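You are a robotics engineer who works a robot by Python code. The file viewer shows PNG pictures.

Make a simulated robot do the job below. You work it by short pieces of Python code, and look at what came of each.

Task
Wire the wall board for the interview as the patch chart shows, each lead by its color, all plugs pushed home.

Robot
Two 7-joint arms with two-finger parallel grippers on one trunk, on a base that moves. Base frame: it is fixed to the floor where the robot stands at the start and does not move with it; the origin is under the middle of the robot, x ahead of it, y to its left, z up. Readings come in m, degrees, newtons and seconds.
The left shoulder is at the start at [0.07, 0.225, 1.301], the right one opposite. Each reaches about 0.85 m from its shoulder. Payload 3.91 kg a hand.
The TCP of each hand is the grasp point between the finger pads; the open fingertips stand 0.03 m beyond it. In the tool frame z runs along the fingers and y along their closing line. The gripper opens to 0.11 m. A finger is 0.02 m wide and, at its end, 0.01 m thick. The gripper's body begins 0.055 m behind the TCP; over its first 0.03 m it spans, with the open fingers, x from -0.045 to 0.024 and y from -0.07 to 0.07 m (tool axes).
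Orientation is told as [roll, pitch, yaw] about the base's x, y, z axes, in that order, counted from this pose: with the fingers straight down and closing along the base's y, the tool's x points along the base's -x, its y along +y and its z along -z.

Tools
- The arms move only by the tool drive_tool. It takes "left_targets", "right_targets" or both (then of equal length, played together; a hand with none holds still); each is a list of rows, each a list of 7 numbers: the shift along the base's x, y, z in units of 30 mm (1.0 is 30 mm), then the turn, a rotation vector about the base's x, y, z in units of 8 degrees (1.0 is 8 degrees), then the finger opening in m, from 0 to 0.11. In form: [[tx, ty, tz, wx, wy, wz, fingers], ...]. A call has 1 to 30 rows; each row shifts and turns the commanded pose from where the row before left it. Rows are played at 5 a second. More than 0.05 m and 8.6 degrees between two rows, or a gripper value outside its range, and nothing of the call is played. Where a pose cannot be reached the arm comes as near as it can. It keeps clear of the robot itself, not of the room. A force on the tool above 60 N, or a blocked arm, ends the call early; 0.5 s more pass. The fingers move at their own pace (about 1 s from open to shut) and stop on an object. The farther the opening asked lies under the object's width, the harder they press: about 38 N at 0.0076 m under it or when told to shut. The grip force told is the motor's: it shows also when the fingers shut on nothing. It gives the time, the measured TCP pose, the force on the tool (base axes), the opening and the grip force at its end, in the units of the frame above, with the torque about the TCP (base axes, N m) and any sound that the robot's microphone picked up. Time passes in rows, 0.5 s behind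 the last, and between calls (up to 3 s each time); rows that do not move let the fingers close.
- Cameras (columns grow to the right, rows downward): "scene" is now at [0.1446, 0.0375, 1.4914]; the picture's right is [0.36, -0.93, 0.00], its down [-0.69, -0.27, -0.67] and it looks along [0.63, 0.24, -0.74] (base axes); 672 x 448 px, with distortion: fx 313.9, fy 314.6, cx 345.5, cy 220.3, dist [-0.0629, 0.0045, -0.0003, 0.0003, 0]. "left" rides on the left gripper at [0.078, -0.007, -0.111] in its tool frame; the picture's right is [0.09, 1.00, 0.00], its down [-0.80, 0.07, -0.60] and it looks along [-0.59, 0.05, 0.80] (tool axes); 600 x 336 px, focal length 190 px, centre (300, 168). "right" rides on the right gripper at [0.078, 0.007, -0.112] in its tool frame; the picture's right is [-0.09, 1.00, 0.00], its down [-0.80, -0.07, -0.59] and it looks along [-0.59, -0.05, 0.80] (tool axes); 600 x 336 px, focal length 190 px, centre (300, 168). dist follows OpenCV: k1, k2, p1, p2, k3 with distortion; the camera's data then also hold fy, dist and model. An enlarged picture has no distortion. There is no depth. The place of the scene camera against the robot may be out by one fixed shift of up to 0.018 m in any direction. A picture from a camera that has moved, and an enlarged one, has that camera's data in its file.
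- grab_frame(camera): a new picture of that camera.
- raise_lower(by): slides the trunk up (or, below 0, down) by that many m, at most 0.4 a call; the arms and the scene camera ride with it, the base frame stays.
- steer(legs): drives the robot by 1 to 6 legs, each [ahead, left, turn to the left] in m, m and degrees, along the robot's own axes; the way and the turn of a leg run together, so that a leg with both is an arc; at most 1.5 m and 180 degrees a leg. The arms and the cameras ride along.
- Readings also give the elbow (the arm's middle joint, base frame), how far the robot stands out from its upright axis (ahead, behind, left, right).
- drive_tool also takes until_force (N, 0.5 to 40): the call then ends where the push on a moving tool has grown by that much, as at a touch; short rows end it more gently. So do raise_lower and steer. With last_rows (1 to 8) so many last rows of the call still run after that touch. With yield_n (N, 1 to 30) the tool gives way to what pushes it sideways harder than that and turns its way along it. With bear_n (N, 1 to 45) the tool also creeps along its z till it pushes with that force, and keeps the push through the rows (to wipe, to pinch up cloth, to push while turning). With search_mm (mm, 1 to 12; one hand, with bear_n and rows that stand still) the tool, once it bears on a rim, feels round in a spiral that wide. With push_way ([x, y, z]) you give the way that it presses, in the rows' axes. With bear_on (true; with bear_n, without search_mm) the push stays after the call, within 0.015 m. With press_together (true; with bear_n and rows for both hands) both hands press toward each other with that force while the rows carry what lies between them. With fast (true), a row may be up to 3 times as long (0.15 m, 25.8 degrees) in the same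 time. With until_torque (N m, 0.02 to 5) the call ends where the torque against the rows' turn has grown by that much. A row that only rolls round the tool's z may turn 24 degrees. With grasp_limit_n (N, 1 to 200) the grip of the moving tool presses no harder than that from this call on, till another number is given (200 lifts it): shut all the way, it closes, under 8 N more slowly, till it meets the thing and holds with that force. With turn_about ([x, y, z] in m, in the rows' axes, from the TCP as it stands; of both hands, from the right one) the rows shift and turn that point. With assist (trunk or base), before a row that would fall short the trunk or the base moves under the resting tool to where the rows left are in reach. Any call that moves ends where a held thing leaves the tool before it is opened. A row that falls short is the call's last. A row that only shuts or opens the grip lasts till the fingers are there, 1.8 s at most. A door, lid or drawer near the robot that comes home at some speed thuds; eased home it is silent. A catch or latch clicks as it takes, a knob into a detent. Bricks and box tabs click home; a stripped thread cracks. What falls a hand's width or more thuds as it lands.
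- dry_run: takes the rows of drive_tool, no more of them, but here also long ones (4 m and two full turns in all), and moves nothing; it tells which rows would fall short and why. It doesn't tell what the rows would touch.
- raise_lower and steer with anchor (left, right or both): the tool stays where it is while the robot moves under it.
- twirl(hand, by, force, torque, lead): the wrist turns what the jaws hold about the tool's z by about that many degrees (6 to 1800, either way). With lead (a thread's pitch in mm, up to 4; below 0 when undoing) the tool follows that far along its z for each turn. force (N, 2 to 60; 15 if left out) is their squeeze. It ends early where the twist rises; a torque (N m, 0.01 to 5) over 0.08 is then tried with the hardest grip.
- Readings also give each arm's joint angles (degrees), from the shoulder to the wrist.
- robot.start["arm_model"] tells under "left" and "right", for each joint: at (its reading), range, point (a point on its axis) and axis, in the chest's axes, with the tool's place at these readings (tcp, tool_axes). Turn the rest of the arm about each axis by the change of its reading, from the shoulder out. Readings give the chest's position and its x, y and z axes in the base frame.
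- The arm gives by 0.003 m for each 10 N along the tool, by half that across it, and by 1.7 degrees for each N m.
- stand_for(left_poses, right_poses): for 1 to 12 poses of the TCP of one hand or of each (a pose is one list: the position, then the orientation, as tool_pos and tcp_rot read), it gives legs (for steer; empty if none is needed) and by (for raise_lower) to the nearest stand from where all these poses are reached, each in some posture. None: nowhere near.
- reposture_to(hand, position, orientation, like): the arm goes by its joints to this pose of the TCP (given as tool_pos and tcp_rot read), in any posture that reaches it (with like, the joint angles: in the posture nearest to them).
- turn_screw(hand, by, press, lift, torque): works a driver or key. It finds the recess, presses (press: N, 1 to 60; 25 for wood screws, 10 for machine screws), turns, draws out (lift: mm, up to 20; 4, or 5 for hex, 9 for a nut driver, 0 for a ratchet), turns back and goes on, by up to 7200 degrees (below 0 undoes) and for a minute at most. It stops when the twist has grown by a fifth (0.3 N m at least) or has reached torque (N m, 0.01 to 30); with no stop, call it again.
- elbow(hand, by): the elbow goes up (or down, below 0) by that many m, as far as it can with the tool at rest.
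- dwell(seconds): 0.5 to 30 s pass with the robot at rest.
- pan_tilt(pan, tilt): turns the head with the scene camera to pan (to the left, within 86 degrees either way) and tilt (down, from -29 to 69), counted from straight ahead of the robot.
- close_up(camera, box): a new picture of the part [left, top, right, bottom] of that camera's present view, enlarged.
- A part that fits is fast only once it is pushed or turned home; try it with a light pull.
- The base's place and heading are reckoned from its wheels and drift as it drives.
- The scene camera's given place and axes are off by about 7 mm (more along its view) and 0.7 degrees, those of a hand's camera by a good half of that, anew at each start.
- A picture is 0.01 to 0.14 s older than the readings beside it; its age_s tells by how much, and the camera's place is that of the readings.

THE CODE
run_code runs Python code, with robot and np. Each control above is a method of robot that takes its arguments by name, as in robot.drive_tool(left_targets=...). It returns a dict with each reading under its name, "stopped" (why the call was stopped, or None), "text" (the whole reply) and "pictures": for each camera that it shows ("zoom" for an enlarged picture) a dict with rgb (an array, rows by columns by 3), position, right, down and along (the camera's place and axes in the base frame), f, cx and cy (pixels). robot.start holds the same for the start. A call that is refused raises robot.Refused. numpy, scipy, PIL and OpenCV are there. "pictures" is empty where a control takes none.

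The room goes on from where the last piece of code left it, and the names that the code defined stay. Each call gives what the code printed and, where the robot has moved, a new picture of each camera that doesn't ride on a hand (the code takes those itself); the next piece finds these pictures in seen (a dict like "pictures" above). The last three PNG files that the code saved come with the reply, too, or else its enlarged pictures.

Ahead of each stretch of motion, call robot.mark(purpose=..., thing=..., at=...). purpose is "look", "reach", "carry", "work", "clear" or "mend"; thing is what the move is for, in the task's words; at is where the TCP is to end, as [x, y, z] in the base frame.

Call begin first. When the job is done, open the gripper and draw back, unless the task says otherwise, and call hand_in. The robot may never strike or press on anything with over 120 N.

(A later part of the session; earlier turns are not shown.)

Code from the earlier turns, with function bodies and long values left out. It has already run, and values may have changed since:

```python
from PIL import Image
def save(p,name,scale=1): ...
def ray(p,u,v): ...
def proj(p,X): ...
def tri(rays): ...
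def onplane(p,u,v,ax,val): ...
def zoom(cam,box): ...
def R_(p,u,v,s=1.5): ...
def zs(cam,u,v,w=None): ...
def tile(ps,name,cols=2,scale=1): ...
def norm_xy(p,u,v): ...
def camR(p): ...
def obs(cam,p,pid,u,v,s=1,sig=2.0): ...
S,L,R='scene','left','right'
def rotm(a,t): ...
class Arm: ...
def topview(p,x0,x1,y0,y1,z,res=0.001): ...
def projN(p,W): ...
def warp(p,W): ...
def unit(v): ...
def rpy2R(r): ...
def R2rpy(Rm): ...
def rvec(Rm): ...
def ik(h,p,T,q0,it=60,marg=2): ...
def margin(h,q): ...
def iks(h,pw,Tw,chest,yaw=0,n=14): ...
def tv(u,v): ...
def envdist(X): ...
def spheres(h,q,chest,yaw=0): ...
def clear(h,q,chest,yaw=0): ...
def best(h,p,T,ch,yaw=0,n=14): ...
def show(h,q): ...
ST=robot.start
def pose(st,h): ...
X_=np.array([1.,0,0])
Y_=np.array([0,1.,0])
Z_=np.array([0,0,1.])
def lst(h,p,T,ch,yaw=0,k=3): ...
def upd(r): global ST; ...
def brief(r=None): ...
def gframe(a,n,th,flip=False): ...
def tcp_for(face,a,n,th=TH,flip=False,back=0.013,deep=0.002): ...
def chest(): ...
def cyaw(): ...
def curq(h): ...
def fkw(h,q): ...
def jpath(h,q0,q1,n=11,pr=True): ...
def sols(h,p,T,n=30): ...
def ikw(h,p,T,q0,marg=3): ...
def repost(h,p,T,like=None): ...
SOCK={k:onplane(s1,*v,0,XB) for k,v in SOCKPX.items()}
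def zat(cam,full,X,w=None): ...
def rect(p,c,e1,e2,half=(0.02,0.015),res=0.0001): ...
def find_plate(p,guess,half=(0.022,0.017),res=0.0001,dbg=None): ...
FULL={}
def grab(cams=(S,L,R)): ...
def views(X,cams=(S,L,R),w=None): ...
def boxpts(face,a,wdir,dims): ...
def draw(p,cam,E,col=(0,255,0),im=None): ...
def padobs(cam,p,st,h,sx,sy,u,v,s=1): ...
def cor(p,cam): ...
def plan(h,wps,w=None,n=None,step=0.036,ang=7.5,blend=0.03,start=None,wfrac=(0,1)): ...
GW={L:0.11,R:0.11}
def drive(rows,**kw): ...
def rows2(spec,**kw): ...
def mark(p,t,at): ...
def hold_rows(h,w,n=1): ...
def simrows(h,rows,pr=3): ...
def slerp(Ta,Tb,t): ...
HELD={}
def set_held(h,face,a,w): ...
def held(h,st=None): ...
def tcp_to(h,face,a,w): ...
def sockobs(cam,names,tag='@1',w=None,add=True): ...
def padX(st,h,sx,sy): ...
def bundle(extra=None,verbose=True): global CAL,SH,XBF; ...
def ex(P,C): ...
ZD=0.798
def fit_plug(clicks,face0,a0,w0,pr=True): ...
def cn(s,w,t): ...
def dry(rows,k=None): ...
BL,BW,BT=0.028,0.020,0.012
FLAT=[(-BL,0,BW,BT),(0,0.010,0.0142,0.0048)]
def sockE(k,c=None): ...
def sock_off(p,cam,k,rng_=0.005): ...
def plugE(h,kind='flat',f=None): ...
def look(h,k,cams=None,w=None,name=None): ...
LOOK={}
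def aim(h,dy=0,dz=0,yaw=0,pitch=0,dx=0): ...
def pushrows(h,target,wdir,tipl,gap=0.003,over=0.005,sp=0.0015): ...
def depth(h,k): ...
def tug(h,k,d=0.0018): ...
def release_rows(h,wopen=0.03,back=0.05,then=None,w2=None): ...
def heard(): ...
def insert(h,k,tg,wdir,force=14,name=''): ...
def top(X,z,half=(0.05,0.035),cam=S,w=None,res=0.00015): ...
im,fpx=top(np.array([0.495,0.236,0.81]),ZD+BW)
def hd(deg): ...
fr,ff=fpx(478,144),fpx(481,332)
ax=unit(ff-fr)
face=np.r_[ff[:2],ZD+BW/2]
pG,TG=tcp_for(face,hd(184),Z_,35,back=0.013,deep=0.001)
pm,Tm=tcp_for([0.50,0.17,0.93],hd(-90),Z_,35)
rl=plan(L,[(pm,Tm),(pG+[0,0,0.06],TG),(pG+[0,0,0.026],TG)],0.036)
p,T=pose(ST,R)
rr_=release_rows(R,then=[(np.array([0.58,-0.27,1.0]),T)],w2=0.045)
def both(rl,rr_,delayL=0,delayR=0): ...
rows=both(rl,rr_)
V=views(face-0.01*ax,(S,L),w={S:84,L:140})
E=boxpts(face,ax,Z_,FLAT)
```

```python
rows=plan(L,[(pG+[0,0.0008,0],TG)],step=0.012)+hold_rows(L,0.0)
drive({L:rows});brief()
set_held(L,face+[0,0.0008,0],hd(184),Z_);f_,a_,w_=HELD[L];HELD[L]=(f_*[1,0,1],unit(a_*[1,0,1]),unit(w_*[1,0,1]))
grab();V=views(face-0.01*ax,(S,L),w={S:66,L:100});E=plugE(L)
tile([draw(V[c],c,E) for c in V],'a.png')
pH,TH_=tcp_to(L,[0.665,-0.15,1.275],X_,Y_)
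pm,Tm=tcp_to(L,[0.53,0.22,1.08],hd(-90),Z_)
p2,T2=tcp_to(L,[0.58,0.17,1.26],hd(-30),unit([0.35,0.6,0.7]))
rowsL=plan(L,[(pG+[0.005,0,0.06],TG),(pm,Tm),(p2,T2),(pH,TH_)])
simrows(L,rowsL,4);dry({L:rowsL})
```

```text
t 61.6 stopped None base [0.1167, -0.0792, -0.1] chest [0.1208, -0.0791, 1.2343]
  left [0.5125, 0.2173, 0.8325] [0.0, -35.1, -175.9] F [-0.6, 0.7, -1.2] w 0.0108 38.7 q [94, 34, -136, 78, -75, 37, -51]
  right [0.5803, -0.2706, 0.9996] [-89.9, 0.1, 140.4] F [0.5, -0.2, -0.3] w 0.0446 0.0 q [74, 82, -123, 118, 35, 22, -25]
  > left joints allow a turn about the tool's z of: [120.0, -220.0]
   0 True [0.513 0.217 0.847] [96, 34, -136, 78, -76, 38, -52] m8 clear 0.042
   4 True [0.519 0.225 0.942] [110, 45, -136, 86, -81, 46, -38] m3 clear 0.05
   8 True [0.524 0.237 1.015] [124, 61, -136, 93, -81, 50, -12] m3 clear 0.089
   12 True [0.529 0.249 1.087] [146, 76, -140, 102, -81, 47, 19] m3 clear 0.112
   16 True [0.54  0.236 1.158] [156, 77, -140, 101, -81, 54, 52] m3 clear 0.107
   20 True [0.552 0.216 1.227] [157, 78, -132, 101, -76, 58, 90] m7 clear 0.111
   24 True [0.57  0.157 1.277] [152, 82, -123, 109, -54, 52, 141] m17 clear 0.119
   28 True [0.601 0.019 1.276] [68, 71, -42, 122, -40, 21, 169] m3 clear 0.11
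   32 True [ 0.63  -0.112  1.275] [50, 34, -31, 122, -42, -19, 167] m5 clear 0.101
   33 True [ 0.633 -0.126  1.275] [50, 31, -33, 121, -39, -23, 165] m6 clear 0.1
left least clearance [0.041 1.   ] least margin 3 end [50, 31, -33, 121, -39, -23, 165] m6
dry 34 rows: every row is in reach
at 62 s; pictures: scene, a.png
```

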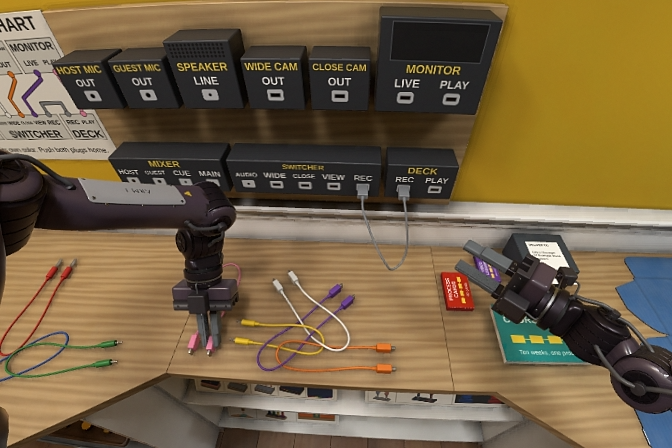

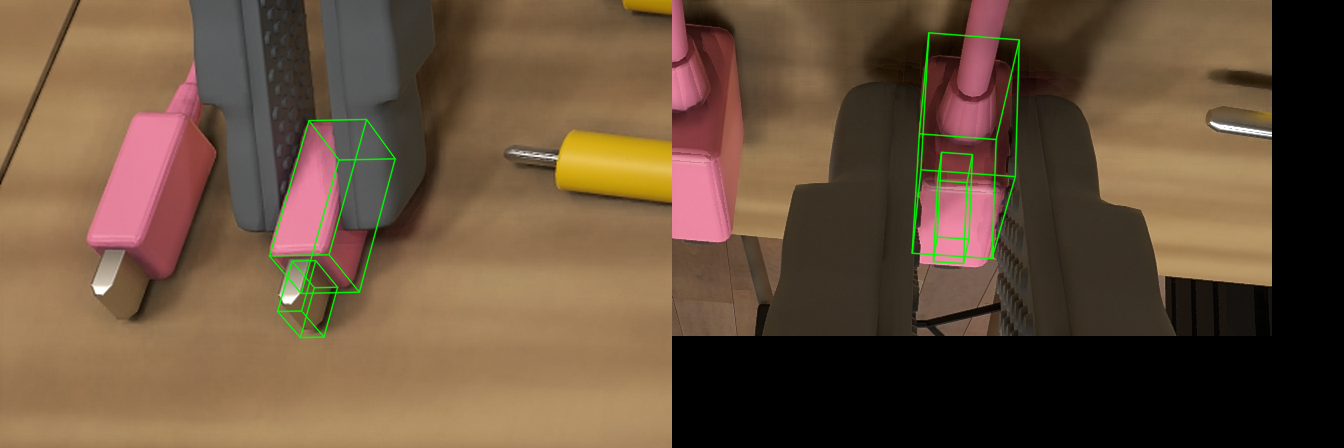

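```python
pm,Tm=tcp_to(L,[0.52,0.20,0.99],hd(-95),Z_)
p2,T2=tcp_to(L,[0.60,0.17,1.25],hd(-20),unit([0.25,0.8,0.45]))
r1=plan(L,[(pG+[0.0,0,0.05],TG),(pm,Tm),(p2,T2)],ang=8.2)
r2=plan(L,[(pH,TH_)],start=(p2,T2),step=0.03)
simrows(L,r1+r2,4);r=dry({L:r1+r2})
if 'every row' in r['text']:
    mark('carry','pink lead',pH)
    drive({L:r1});print(len(r1));brief()
    if not ST['stopped']:
        drive({L:plan(L,[(pH,TH_)],step=0.03)});brief()
```

```text
0 True [0.512 0.217 0.847] [96, 35, -136, 78, -76, 38, -52] m8 clear 0.043
   4 True [0.514 0.221 0.923] [105, 50, -130, 86, -81, 42, -33] m3 clear 0.057
   8 True [0.519 0.228 0.977] [110, 69, -120, 97, -78, 41, -2] m5 clear 0.107
   12 True [0.529 0.229 1.042] [115, 81, -113, 103, -77, 42, 32] m6 clear 0.111
   16 True [0.548 0.218 1.128] [118, 82, -106, 100, -76, 55, 66] m7 clear 0.1
   20 True [0.567 0.207 1.214] [120, 88, -99, 103, -63, 58, 115] m21 clear 0.111
   24 True [0.579 0.19  1.262] [122, 90, -96, 108, -51, 53, 147] m24 clear 0.121
   28 True [0.597 0.081 1.267] [58, 82, -35, 121, -33, 31, 169] m3 clear 0.114
   32 True [ 0.617 -0.034  1.271] [47, 48, -21, 124, -49, -2, 169] m3 clear 0.107
   36 True [ 0.633 -0.126  1.275] [49, 30, -32, 121, -39, -23, 165] m7 clear 0.1
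left least clearance [0.043 0.   ] least margin 3 end [49, 30, -32, 121, -39, -23, 165] m7
dry 37 rows: every row is in reach
24
t 67.4 stopped None base [0.1167, -0.0792, -0.1] chest [0.1187, -0.0773, 1.2311]
  left [0.5749, 0.2012, 1.2625] [-66.3, -15.9, 11.3] F [-0.3, 0.9, 0.3] w 0.0108 37.5 q [120, 90, -92, 107, -55, 54, 144]
  right [0.5796, -0.2704, 1.0006] [-89.8, 0.1, 140.4] F [-0.9, 0.9, 0.2] w 0.0446 0.1 q [74, 82, -123, 118, 35, 22, -25]
  > left joints allow a turn about the tool's z of: [310.0, -20.0]
t 72.4 stopped None base [0.1167, -0.0792, -0.1] chest [0.1202, -0.0788, 1.2309]
  left [0.6339, -0.1256, 1.2747] [-90.1, 0.1, 35.5] F [0.1, 0.6, -1.2] w 0.0108 38.4 q [55, 35, -39, 122, -34, -22, 169]
  right [0.5788, -0.2716, 1.0003] [-89.9, 0.1, 140.4] F [0.0, -1.3, -0.3] w 0.0446 0.0 q [74, 82, -123, 118, 35, 22, -25]
  > left joints allow a turn about the tool's z of: [360.0, -30.0]
at 73 s; pictures: scene
```

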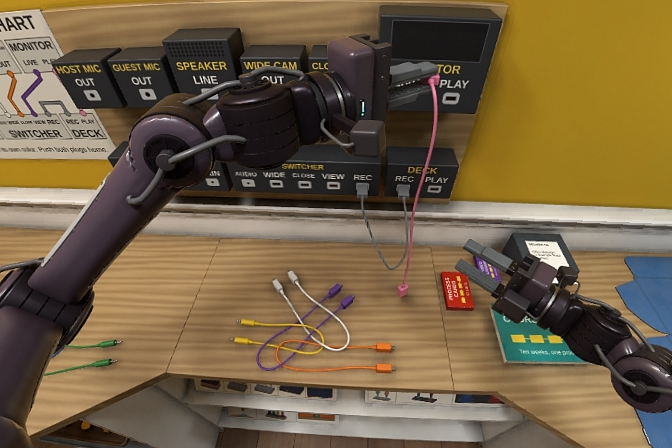

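```python
grab();f,a_,w_=held(L);Xd=f+[-0.07,-0.005,-0.385]
V=views(Xd,(S,R),w={S:84,R:120});tile([V[S],V[R]],'a.png');print(ST['time_s'],{c:FULL[c]['age_s'] for c in FULL})
```

```text
72.4 {'scene': 0.019, 'left': 0.017, 'right': 0.023}
at 73 s; pictures: a.png
```

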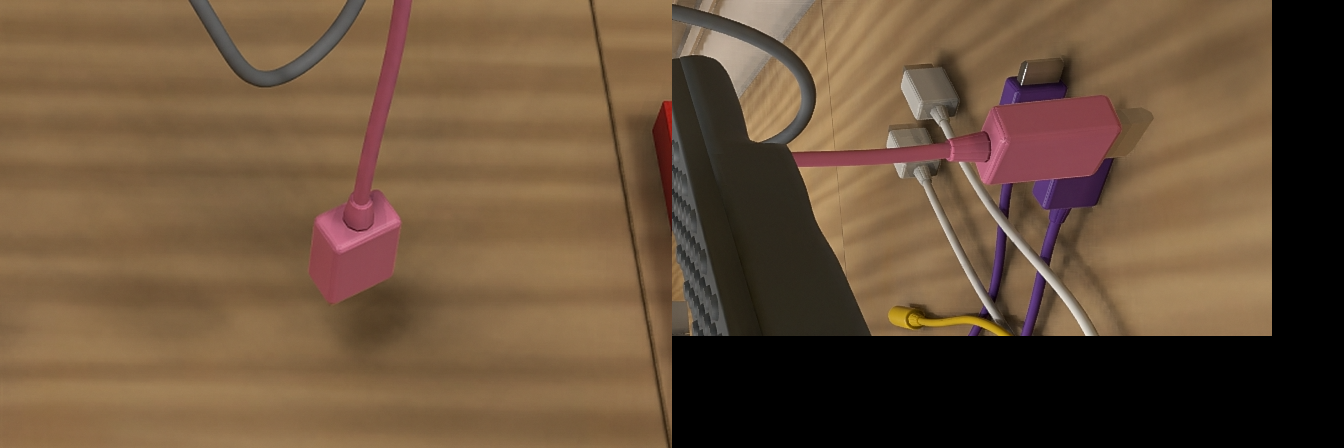

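```python
def cn(s,w,t): return (-BL+0.0003 if s=='r' else -0.0003,w*(BW/2-0.0003),t*(BT/2-0.0003))
fd,ad,wd=fit_plug([(S,V[S],cn('r',-1,-1),313,217),(S,V[S],cn('r',1,-1),381,190),(S,V[S],cn('r',1,1),402,222),(S,V[S],cn('r',-1,1),332,251),(S,V[S],cn('f',-1,-1),308,272),(S,V[S],cn('f',-1,1),331,305),(S,V[S],cn('f',1,1),395,276),
 (R,V[R],cn('r',1,-1),327,104),(R,V[R],cn('f',1,-1),435,95),(R,V[R],cn('f',1,1),450,124),(R,V[R],cn('r',-1,1),311,184),(R,V[R],cn('f',-1,1),428,169)],Xd,-Z_,[0.55,-0.83,0])
E=boxpts(fd,ad,wd,FLAT);tile([draw(V[c],c,E) for c in V],'a.png')
for sgn in(1,-1):
  for th in(50,44):
    for fl in(True,False):
      p_,T_=tcp_for(fd,ad,sgn*wd,th,fl);print(sgn,th,fl,[show(R,q) for q in sols(R,p_,T_,30)[:9:3]])
for th in(50,):
    for fl in(True,False):
      p_,T_=tcp_for(fd,ad,np.cross(ad,wd),th,fl);print('narrow',th,fl,[show(R,q) for q in sols(R,p_,T_,30)[:9:3]])
```

```text
face [ 0.6009 -0.1641  0.8607] a [ 0.0454 -0.0754 -0.9961] w [ 0.4414 -0.893   0.0878] rms px 3.9
1 50 True ['[93, 35, -116, 84, -50, 37, 29] m31', '[73, 36, -83, 78, -75, 21, 14] m8', '[67, 35, -73, 75, -82, 15, 11] m2']
1 50 False ['[87, 36, -107, 82, -58, 33, -156] m15', '[68, 35, -75, 76, -81, 16, -168] m3']
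1 44 True ['[82, 37, -100, 77, -62, 36, 18] m21', '[67, 35, -75, 72, -80, 23, 7] m3', '[66, 34, -72, 71, -82, 21, 7] m2']
1 44 False ['[102, 31, -137, 84, -23, 48, -138] m10']
-1 50 True []
-1 50 False []
-1 44 True []
-1 44 False []
narrow 50 True ['[18, 41, -41, 121, -44, -59, 73] m22', '[10, 35, -32, 122, -43, -62, 63] m22', '[81, 48, -109, 122, -35, -46, 113] m21']
narrow 50 False ['[25, 45, -48, 121, -44, -57, -100] m22', '[29, 47, -53, 121, -44, -56, -97] m22', '[-16, -10, -17, 123, 18, -69, 141] m12']
at 73 s; pictures: a.png
```

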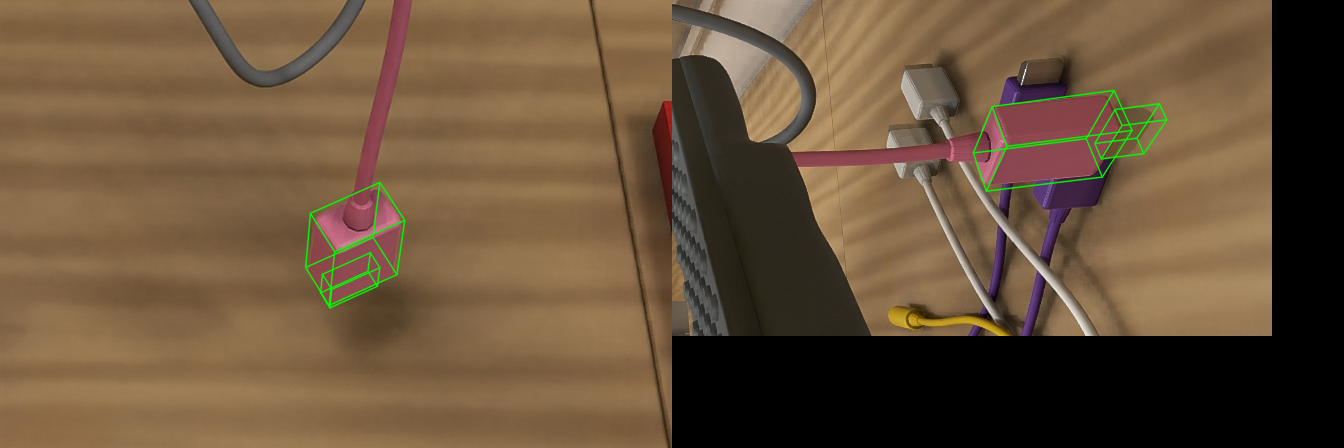

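```python
nn=wd;pD,TD=tcp_for(fd,ad,nn,50,True,back=0.0135,deep=0.003)
rowsR=plan(R,[(pD+0.06*nn+[-0.015,0,0.02],slerp(pose(ST,R)[1],TD,0.85)),(pD+0.03*nn,TD)],0.045)
pI,TI=tcp_for(SOCK['dplay']+[-0.024,0,0],X_,-Y_,50,True)
r2=plan(R,[(pD,TD)],start=(pD+0.03*nn,TD));r3=plan(R,[(pI+[-0.05,0,-0.02],slerp(TD,TI,0.75)),(pI,TI)],start=(pD,TD))
simrows(R,rowsR+r2+r3,4);r=dry({R:rowsR+r2+r3})
if 'every row' in r['text']:
    mark('reach',"pink lead's second plug",pD)
    drive({R:rowsR});brief()
    grab();V=views(fd-0.01*ad,(S,R),w={S:60,R:100});tile([draw(V[c],c,E) for c in V],'a.png')
```

```text
0 True [ 0.58  -0.27   0.997] [75, 83, -122, 118, 31, 20, -23] m24 clear 0.124
   4 True [ 0.594 -0.255  0.97 ] [87, 81, -116, 119, -5, 13, -6] m25 clear 0.132
   8 True [ 0.609 -0.239  0.941] [94, 64, -113, 107, -33, 20, 14] m33 clear 0.069
   12 True [ 0.619 -0.208  0.906] [94, 39, -115, 83, -51, 37, 24] m31 clear 0.017
   16 True [ 0.606 -0.176  0.898] [92, 35, -114, 84, -52, 36, 28] m32 clear 0.023
   20 True [ 0.61  -0.194  0.938] [94, 55, -111, 105, -39, 16, 24] m36 clear 0.058
   24 True [ 0.614 -0.218  0.988] [90, 73, -111, 121, -15, 0, 7] m23 clear 0.103
   28 True [ 0.647 -0.23   1.026] [79, 74, -115, 119, 22, -2, -15] m25 clear 0.111
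   30 True [ 0.667 -0.23   1.034] [75, 69, -115, 114, 34, 0, -19] m30 clear 0.1
right least clearance [ 0.013 13.   ] least margin 20 end [75, 69, -115, 114, 34, 0, -19] m30
dry 31 rows: every row is in reach
t 75.8 stopped None base [0.1167, -0.0792, -0.1] chest [0.1221, -0.0775, 1.2328]
  left [0.6344, -0.1248, 1.2748] [-90.1, 0.1, 35.5] F [0.4, 0.2, -0.3] w 0.0108 38.2 q [55, 35, -39, 122, -34, -22, 169]
  right [0.6199, -0.202, 0.9019] [-0.9, -35.0, 116.7] F [0.5, -0.1, 0.2] w 0.0446 0.1 q [92, 37, -114, 81, -55, 38, 23]
  > right joints allow a turn about the tool's z of: [160.0, -210.0]
at 76 s; pictures: scene, a.png
```

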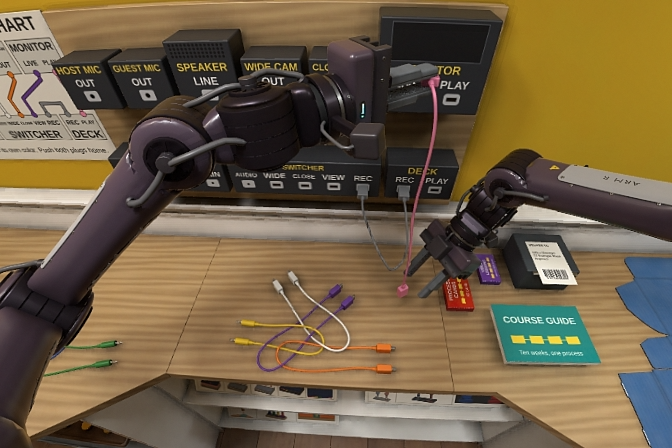

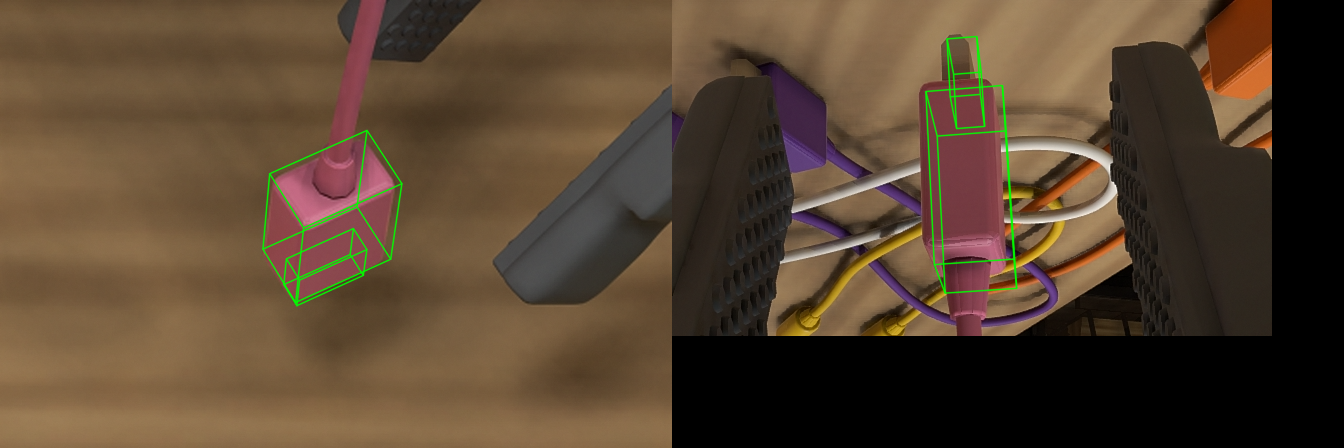

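```python
def center_held(h):
    f_,a_,w_=HELD[h];HELD[h]=(f_*[1,0,1],unit(a_*[1,0,1]),unit(w_*[1,0,1]))
fd2=fd+[0.001,0.0005,-0.0015]
pD,TD=tcp_for(fd2,ad,nn,50,True,back=0.0135,deep=0.003)
drive({R:plan(R,[(pD,TD)],0.03,step=0.015)+hold_rows(R,0.0)});brief()
set_held(R,fd2,ad,nn);center_held(R);print(HELD[R])
grab();V=views(fd-0.01*ad,(S,R),w={S:60,R:100});ims=[draw(V[c],c,plugE(R)) for c in V];tile(ims,'b.png')
if 0.0095<ST['right_grip_width']<0.0125:
    pLa,TLa=tcp_to(L,SOCK['mplay']+[-0.024,0,0],X_,Y_)
    pRa,TRa=tcp_to(R,SOCK['dplay']+[-0.024,0,0],X_,-Y_)
    rows=rows2({L:([(pLa+[-0.025,0.01,0.02],TLa),(pLa,TLa)],),R:([(pRa+[-0.055,0,-0.025],slerp(pose(ST,R)[1],TRa,0.75)),(pRa,TRa)],)})
    r=dry(rows)
    if 'every row' in r['text']:
        mark('carry','pink lead',pLa);drive(rows);brief()
        grab();tile(look(L,'mplay')+look(R,'dplay'),'a.png')
```

```text
t 77.6 stopped None base [0.1167, -0.0792, -0.1] chest [0.1215, -0.0776, 1.2375]
  left [0.6346, -0.1247, 1.2747] [-90.1, 0.1, 35.5] F [-0.4, 0.6, -0.1] w 0.0108 37.8 q [54, 36, -40, 122, -33, -22, 168]
  right [0.6074, -0.1753, 0.8961] [-0.4, -34.6, 116.5] F [0.3, 0.5, -0.8] w 0.0109 37.5 q [91, 36, -113, 83, -53, 34, 27]
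  > right joints allow a turn about the tool's z of: [160.0, -220.0]
(array([ 0.0104, -0.    ,  0.0377]), array([ 0.6379, -0.    ,  0.7701]), array([ 0.7701, -0.    , -0.6379]))
dry 14 rows: every row is in reach
t 81.5 stopped None base [0.1167, -0.0792, -0.1] chest [0.1199, -0.0789, 1.231]
  left [0.6695, -0.178, 1.2137] [-89.9, 0.0, 34.9] F [0.4, 0.7, -0.7] w 0.0108 38.1 q [51, 26, -48, 111, -23, -22, 154]
  right [0.6678, -0.2285, 1.0325] [-89.8, -0.1, 129.8] F [-0.3, 0.0, -0.4] w 0.0108 37.9 q [72, 69, -111, 114, 33, 0, -20]
  > left joints allow a turn about the tool's z of: [360.0, -40.0]
  > right joints allow a turn about the tool's z of: [190.0, -160.0]
scene mplay socket shift mm [ 0.  -0.1  0.2] score 0.4 tip px [329. 222.] face px [342. 252.]
left mplay socket shift mm [0.  1.1 0.2] score 0.26 tip px [300. 172.] face px [305. 145.]
scene dplay socket shift mm [ 0.   0.  -0.2] score 0.62 tip px [334. 220.] face px [342. 255.]
right dplay socket shift mm [ 0.  -0.3  0.9] score 0.59 tip px [304. 146.] face px [308. 211.]
at 82 s; pictures: scene, b.png, a.png
```

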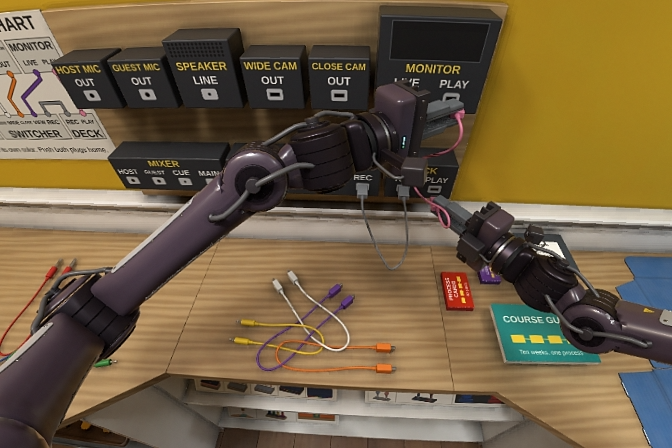

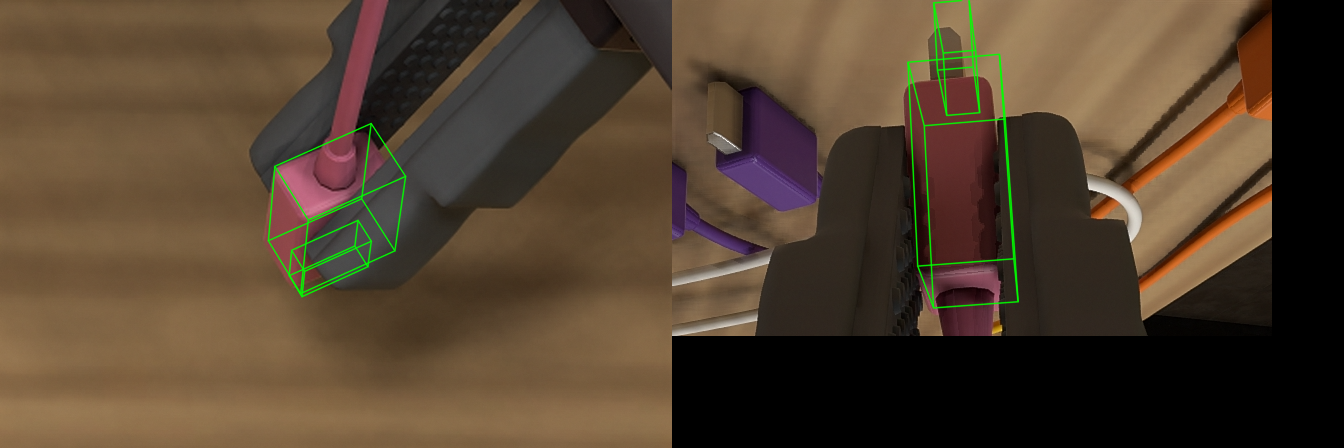

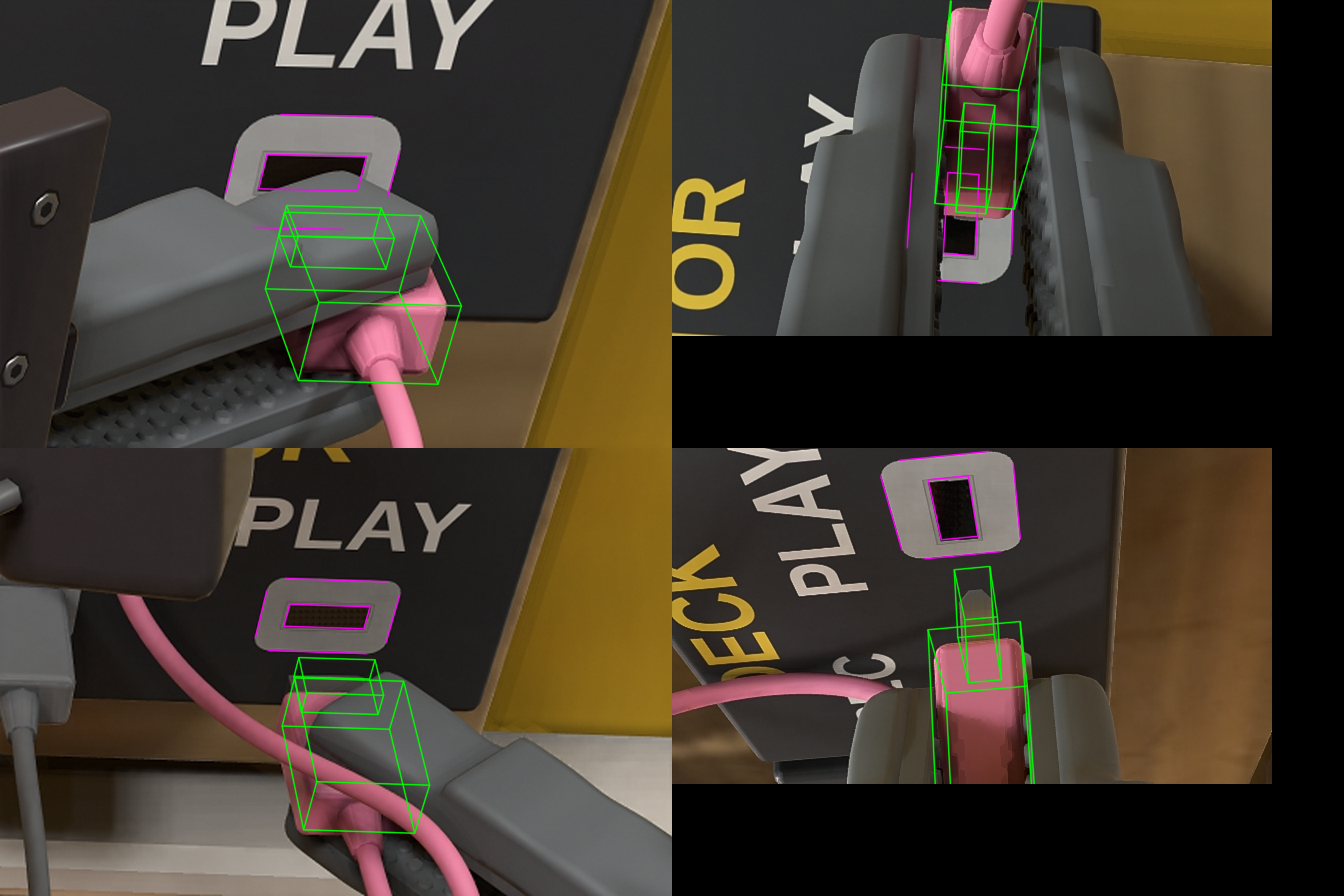

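```python
tile([zs(S,440,175,200),zs(S,435,205,70),FULL[L],FULL[R]],'a.png')
```

```text
at 82 s; pictures: a.png
```

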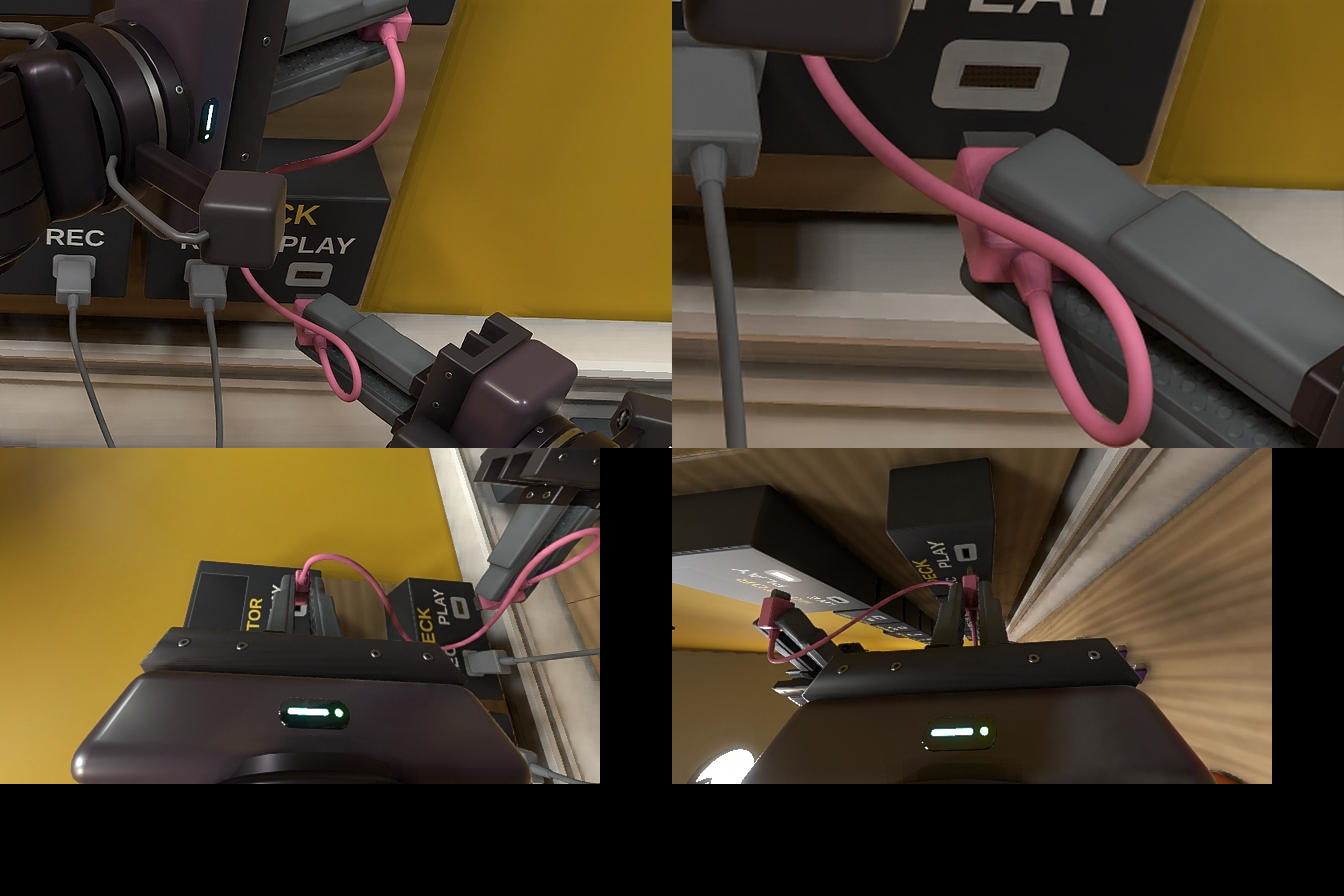

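```python
tg=aim(L,dy=0.0003,dz=-0.0001,dx=0.001)
ok=insert(L,'mplay',tg,Y_,name='pink');print(ok)
grab();i1=look(L,'mplay');i2=look(R,'dplay');tile([LOOK[L][0][S],LOOK[L][0][L]]+i2,'a.png')
```

```text
stopped in row 18 (left hand): the force on the tool changed by as much as was asked; the commanded pose now lies on the row's line, as far along as the tool got ['heard: snap']
face-socket mm [ 0.4 -2.1  0.3] F [-5.9, 0.1, 0.0] M [0.01, 0.01, -0.08]
face-socket mm [ 0.5 -2.1  0.3] F [4.4, -2.9, 0.2] M [-0.02, -0.04, 0.04]
['left_mean force: [4.32, -2.44, 0.65]', 'right_mean force: [-0.09, 0.09, -0.61]']
True
scene mplay socket shift mm [0.  2.7 0.8] score 0.06 tip px [320. 183.] face px [332. 211.]
left mplay socket shift mm [ 0.   1.1 -4.5] score 0.11 tip px [289. 201.] face px [294. 174.]
scene dplay socket shift mm [-0.  -0.1 -0.2] score 0.62 tip px [335. 215.] face px [343. 250.]
right dplay socket shift mm [ 0.  -0.1  0.9] score 0.6 tip px [304. 146.] face px [308. 211.]
at 87 s; pictures: scene, a.png
```

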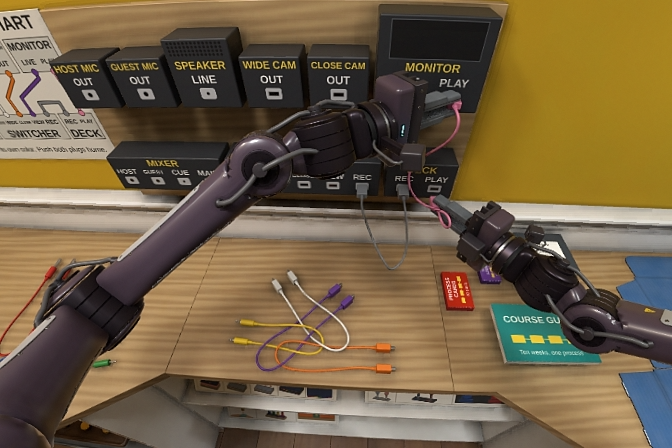

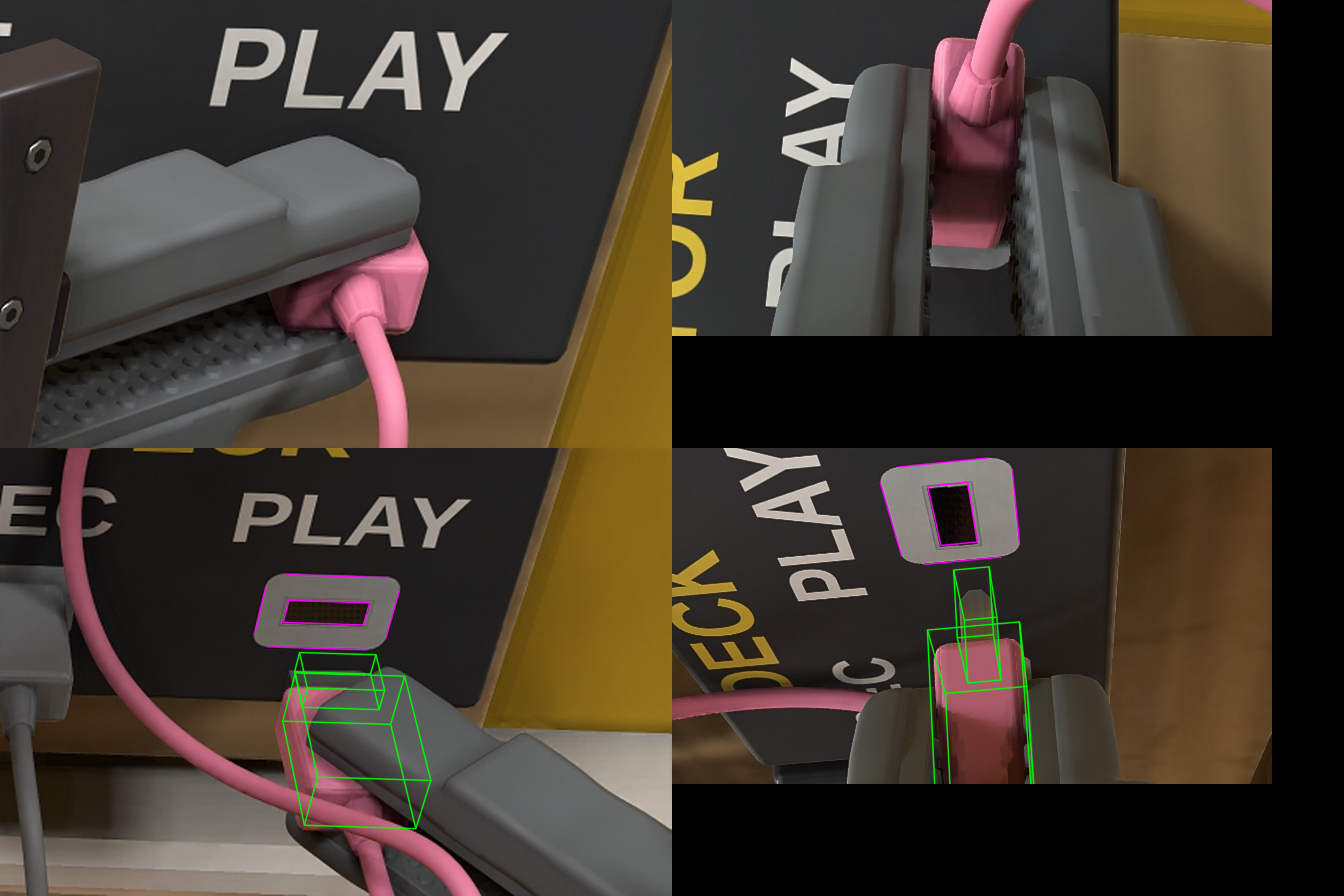

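```python
tg=aim(R,dy=0.002,dz=-0.0003,dx=-0.0025,yaw=1.2)
ok=insert(R,'dplay',tg,-Y_,name='pink');print(ok)
grab();look(R,'dplay');tile([LOOK[R][0][S],LOOK[R][0][R],zs(S,440,175,200),zs(S,310,320,200)],'a.png')
```

```text
stopped in row 15 (right hand): the force on the tool changed by as much as was asked; the commanded pose now lies on the row's line, as far along as the tool got ['heard: snap']
face-socket mm [ 0.2  0.7 -0.5] F [-1.7, 0.1, 1.2] M [0.0, -0.03, 0.01]
face-socket mm [ 0.2  0.8 -0.5] F [6.1, -0.2, -1.0] M [0.0, 0.06, -0.1]
['left_mean force: [-3.02, -0.9, 0.18]', 'right_mean force: [5.92, -0.63, -0.89]']
True
scene dplay socket shift mm [ 0.  -0.1  0.2] score 0.21 tip px [315. 171.] face px [322. 205.]
right dplay socket shift mm [ 0.  -2.4  1.2] score 0.24 tip px [296.  75.] face px [299. 138.]
at 91 s; pictures: scene, a.png
```

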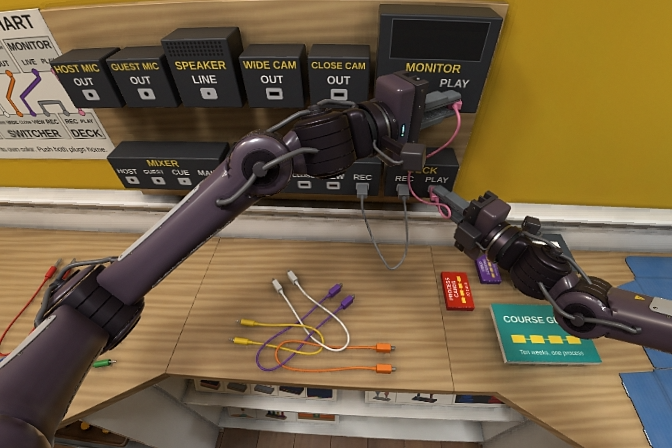

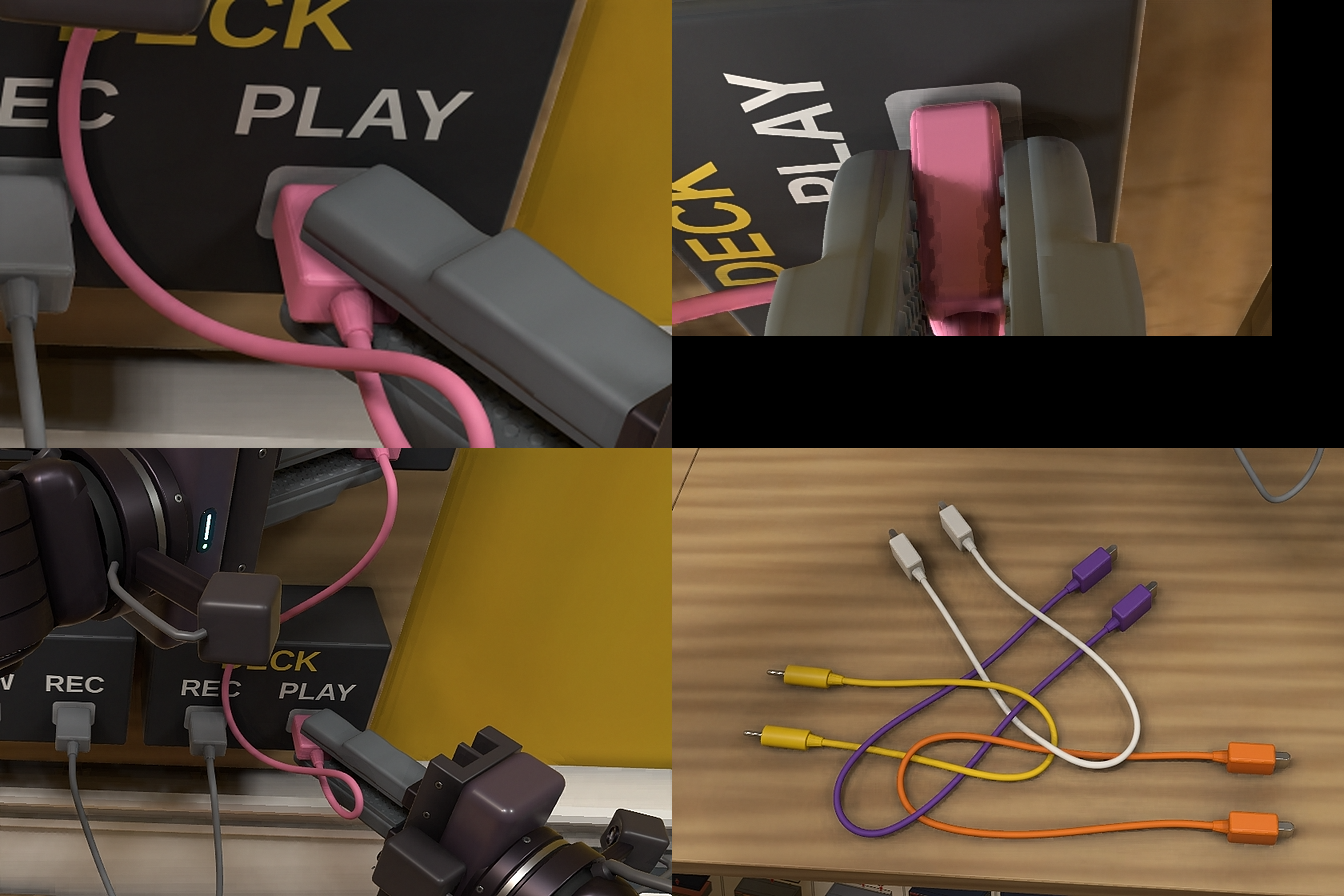

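```python
im,fpx=top(np.array([0.648,0.098,0.81]),ZD+BW);Image.fromarray(im).save('a.png')
ax=hd(37)
for th in(50,):
    p_,T_=tcp_for([0.672,0.09,0.808],ax,Z_,th,True);print([show(R,q) for q in sols(R,p_,T_)[:9:2]])
for nd in(90,135,180,45):
    p_,T_=tcp_for([0.6,0.02,0.87],-Z_,hd(nd),50,True);print(nd,[show(L,q) for q in sols(L,p_,T_)[:9:3]])
```

```text
['[52, 12, -90, 82, -10, -42, -105] m34', '[42, 11, -79, 82, -8, -43, -120] m34', '[39, 11, -75, 82, -7, -43, -125] m33', '[65, 10, -106, 82, -12, -39, -86] m32', '[21, 3, -55, 82, -1, -45, -155] m17']
90 ['[89, 53, -111, 100, -39, 23, 51] m36', '[57, 52, -67, 96, -63, 12, 38] m20', '[43, 45, -45, 93, -77, 3, 32] m7']
135 ['[20, 49, -32, 118, -57, -31, 70] m25', '[18, 47, -29, 118, -59, -32, 68] m25', '[16, 45, -27, 118, -60, -33, 67] m23']
180 ['[10, 29, -52, 122, 47, -79, 11] m21', '[10, 31, -51, 123, 38, -79, 20] m20', '[9, 34, -45, 124, 9, -80, 45] m19']
45 []
at 91 s; pictures: a.png
```

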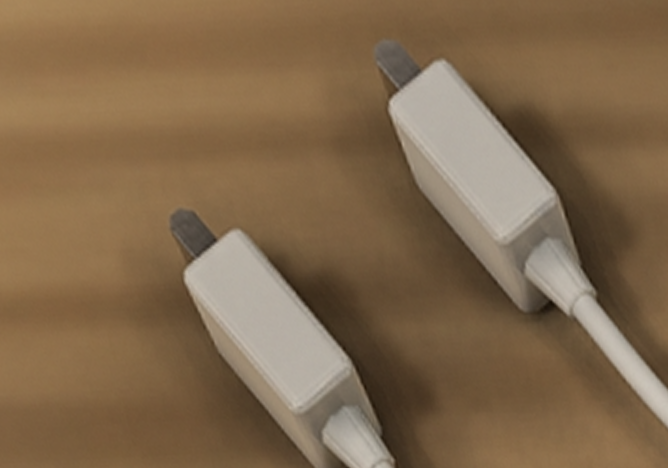

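```python
ff,fr=fpx(413.5,80),fpx(530.5,221);ax=unit(ff-fr);face=np.r_[ff[:2],ZD+BW/2];print(face,np.degrees(np.arctan2(ax[1],ax[0])))
pG,TG=tcp_for(face,ax,Z_,50,True,back=0.013,deep=0.001)
p,T=pose(ST,R)
rr_=release_rows(R,then=[(np.array([0.55,-0.25,1.0]),slerp(T,TG,0.15)),(np.array([0.55,-0.03,0.93]),slerp(T,TG,0.8)),(pG+[0,0,0.055]-0.015*ax,TG),(pG+[0,0,0.026],TG)],w2=0.036)
pW,TW=tcp_for([0.56,0.27,0.93],-Z_,hd(120),50,True)
p,T=pose(ST,L)
rl=release_rows(L,then=[(np.array([0.56,0.0,1.19]),slerp(T,TW,0.3)),(np.array([0.54,0.22,1.07]),slerp(T,TW,0.8)),(pW,TW)],w2=0.045)
rows=both(rl,rr_);simrows(L,rl,3);simrows(R,rr_,3);dry(rows)
```

```text
[0.671 0.086 0.808] 39.685454330055244
   0 True [ 0.695 -0.18   1.215] [54, 25, -48, 105, -24, -18, 154] m18 clear 0.038
   3 True [ 0.686 -0.17   1.215] [52, 27, -47, 108, -24, -19, 155] m17 clear 0.047
   6 True [ 0.626 -0.095  1.207] [47, 46, -40, 124, -30, -11, 158] m14 clear 0.097
   9 True [ 0.57  -0.011  1.191] [40, 71, -30, 133, -31, 9, 152] m10 clear 0.137
   12 True [0.554 0.08  1.146] [30, 95, -28, 130, -23, 30, 133] m13 clear 0.136
   15 True [0.546 0.17  1.097] [25, 108, -32, 124, -23, 40, 106] m20 clear 0.133
   18 True [0.546 0.245 1.03 ] [14, 112, -33, 117, -24, 39, 78] m27 clear 0.129
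   21 True [0.553 0.285 0.966] [2, 108, -29, 111, -24, 32, 60] m33 clear 0.123
left least clearance [0.038 0.   ] least margin 11 end [2, 108, -29, 111, -24, 32, 60] m33
   0 True [ 0.695 -0.229  1.034] [72, 66, -109, 110, 32, -2, -18] m34 clear 0.073
   3 True [ 0.683 -0.237  1.034] [72, 68, -109, 112, 32, -1, -19] m31 clear 0.086
   6 True [ 0.593 -0.254  1.015] [69, 82, -115, 125, 33, 5, -35] m19 clear 0.142
   9 True [ 0.552 -0.202  0.985] [69, 79, -118, 131, 27, -2, -58] m13 clear 0.124
   12 True [ 0.552 -0.126  0.961] [72, 64, -116, 130, 19, -20, -72] m14 clear 0.121
   15 True [ 0.552 -0.05   0.936] [75, 44, -114, 124, 6, -38, -77] m19 clear 0.123
   18 True [0.603 0.023 0.899] [77, 23, -109, 105, -14, -41, -74] m37 clear 0.108
   21 True [0.645 0.063 0.852] [74, 10, -111, 86, -15, -36, -77] m33 clear 0.069
right least clearance [ 0.069 21.   ] least margin 13 end [74, 10, -111, 86, -15, -36, -77] m33
dry 22 rows: every row is in reach
at 91 s; pictures: scene
```

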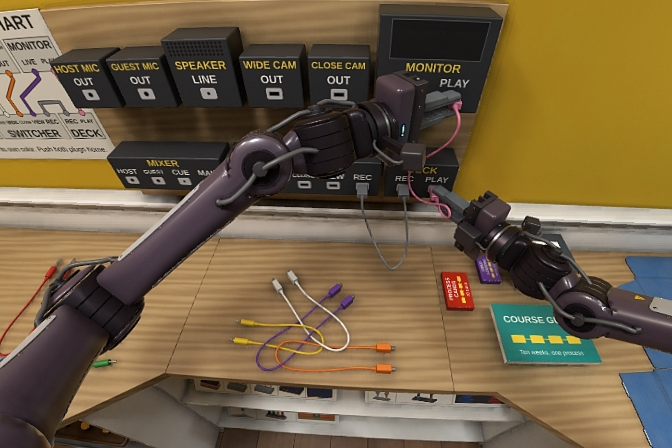

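```python
def release_rows(h,wopen=0.03,back=0.05,then=None,w2=None,dx=0.006):
    p,T=pose(ST,h);rows=[[0.002/0.03,0,0,0,0,0,wopen],[0,0,0,0,0,0,wopen],[0,0,0,0,0,0,wopen]]
    g=GW[h];GW[h]=wopen
    rows+=plan(h,[(p-back*T[:,2]-dx*X_,T)]+(then or []),w2,wfrac=(0.4,1),step=0.036 if then else 0.025);GW[h]=g
    return rows
rows=both(release_rows(L,back=0.07),release_rows(R,back=0.08,dx=0.0))
mark('clear','pink lead',pose(ST,R)[0]-0.08*pose(ST,R)[1][:,2])
drive(rows);brief()
grab();tile([zs(S,440,175,200),FULL[R]],'a.png')
```

```text
t 93.2 stopped None base [0.1167, -0.0792, -0.1] chest [0.1211, -0.0782, 1.2325]
  left [0.651, -0.123, 1.2154] [-89.7, 0.1, 35.1] F [-0.7, -0.4, -0.2] w 0.0298 0.0 q [47, 37, -42, 119, -26, -18, 159]
  right [0.6289, -0.2785, 1.0352] [-89.8, -0.3, 128.3] F [-0.4, -0.3, 0.4] w 0.0299 0.1 q [69, 81, -111, 120, 34, 6, -22]
  > left joints allow a turn about the tool's z of: [360.0, -40.0]
  > right joints allow a turn about the tool's z of: [190.0, -150.0]
at 93 s; pictures: scene, a.png
```

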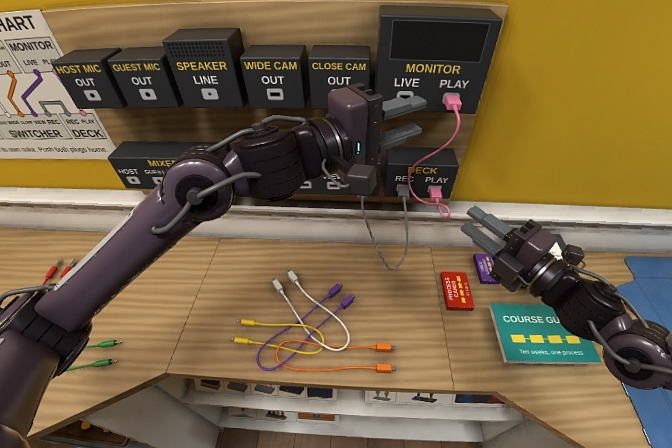

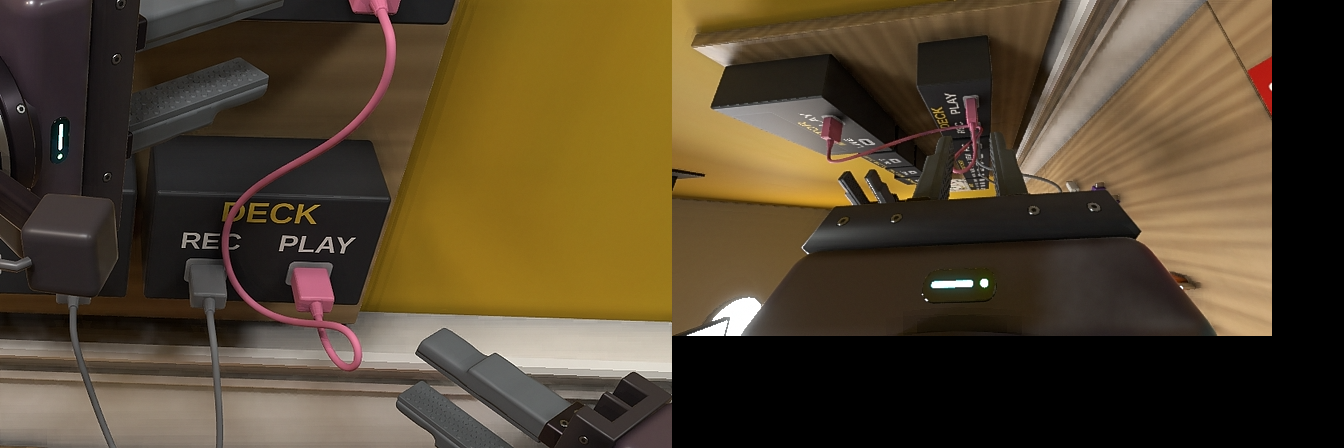

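```python
p,T=pose(ST,R)
rr_=plan(R,[(np.array([0.54,-0.25,1.0]),slerp(T,TG,0.15)),(np.array([0.54,-0.03,0.93]),slerp(T,TG,0.8)),(pG+[0,0,0.055]-0.015*ax,TG),(pG+[0,0,0.026],TG)],0.036)
p,T=pose(ST,L)
rl=plan(L,[(np.array([0.56,0.02,1.19]),slerp(T,TW,0.3)),(np.array([0.54,0.22,1.07]),slerp(T,TW,0.8)),(pW,TW)],0.045)
rows=both(rl,rr_);r=dry(rows)
if 'every row' in r['text']:
    mark('reach','white lead',pG);drive(rows);brief()
    grab();V=views(face-0.01*ax,(S,R),w={S:84,R:120});E=boxpts(face,ax,Z_,FLAT)
    tile([draw(V[c],c,E) for c in V],'a.png')
```

```text
dry 18 rows: every row is in reach
t 97.9 stopped None base [0.1167, -0.0792, -0.1] chest [0.1198, -0.0745, 1.2307]
  left [0.55, 0.2864, 0.9653] [-0.4, -39.9, -59.5] F [0.1, -1.4, 0.2] w 0.0448 0.1 q [2, 109, -30, 112, -23, 32, 62]
  right [0.642, 0.0613, 0.8534] [0.1, 49.9, -139.8] F [0.7, 0.1, 0.3] w 0.0358 0.2 q [73, 12, -110, 88, -15, -36, -79]
  > left joints allow a turn about the tool's z of: [260.0, -120.0]
  > right joints allow a turn about the tool's z of: [210.0, -140.0]
at 98 s; pictures: scene, a.png
```

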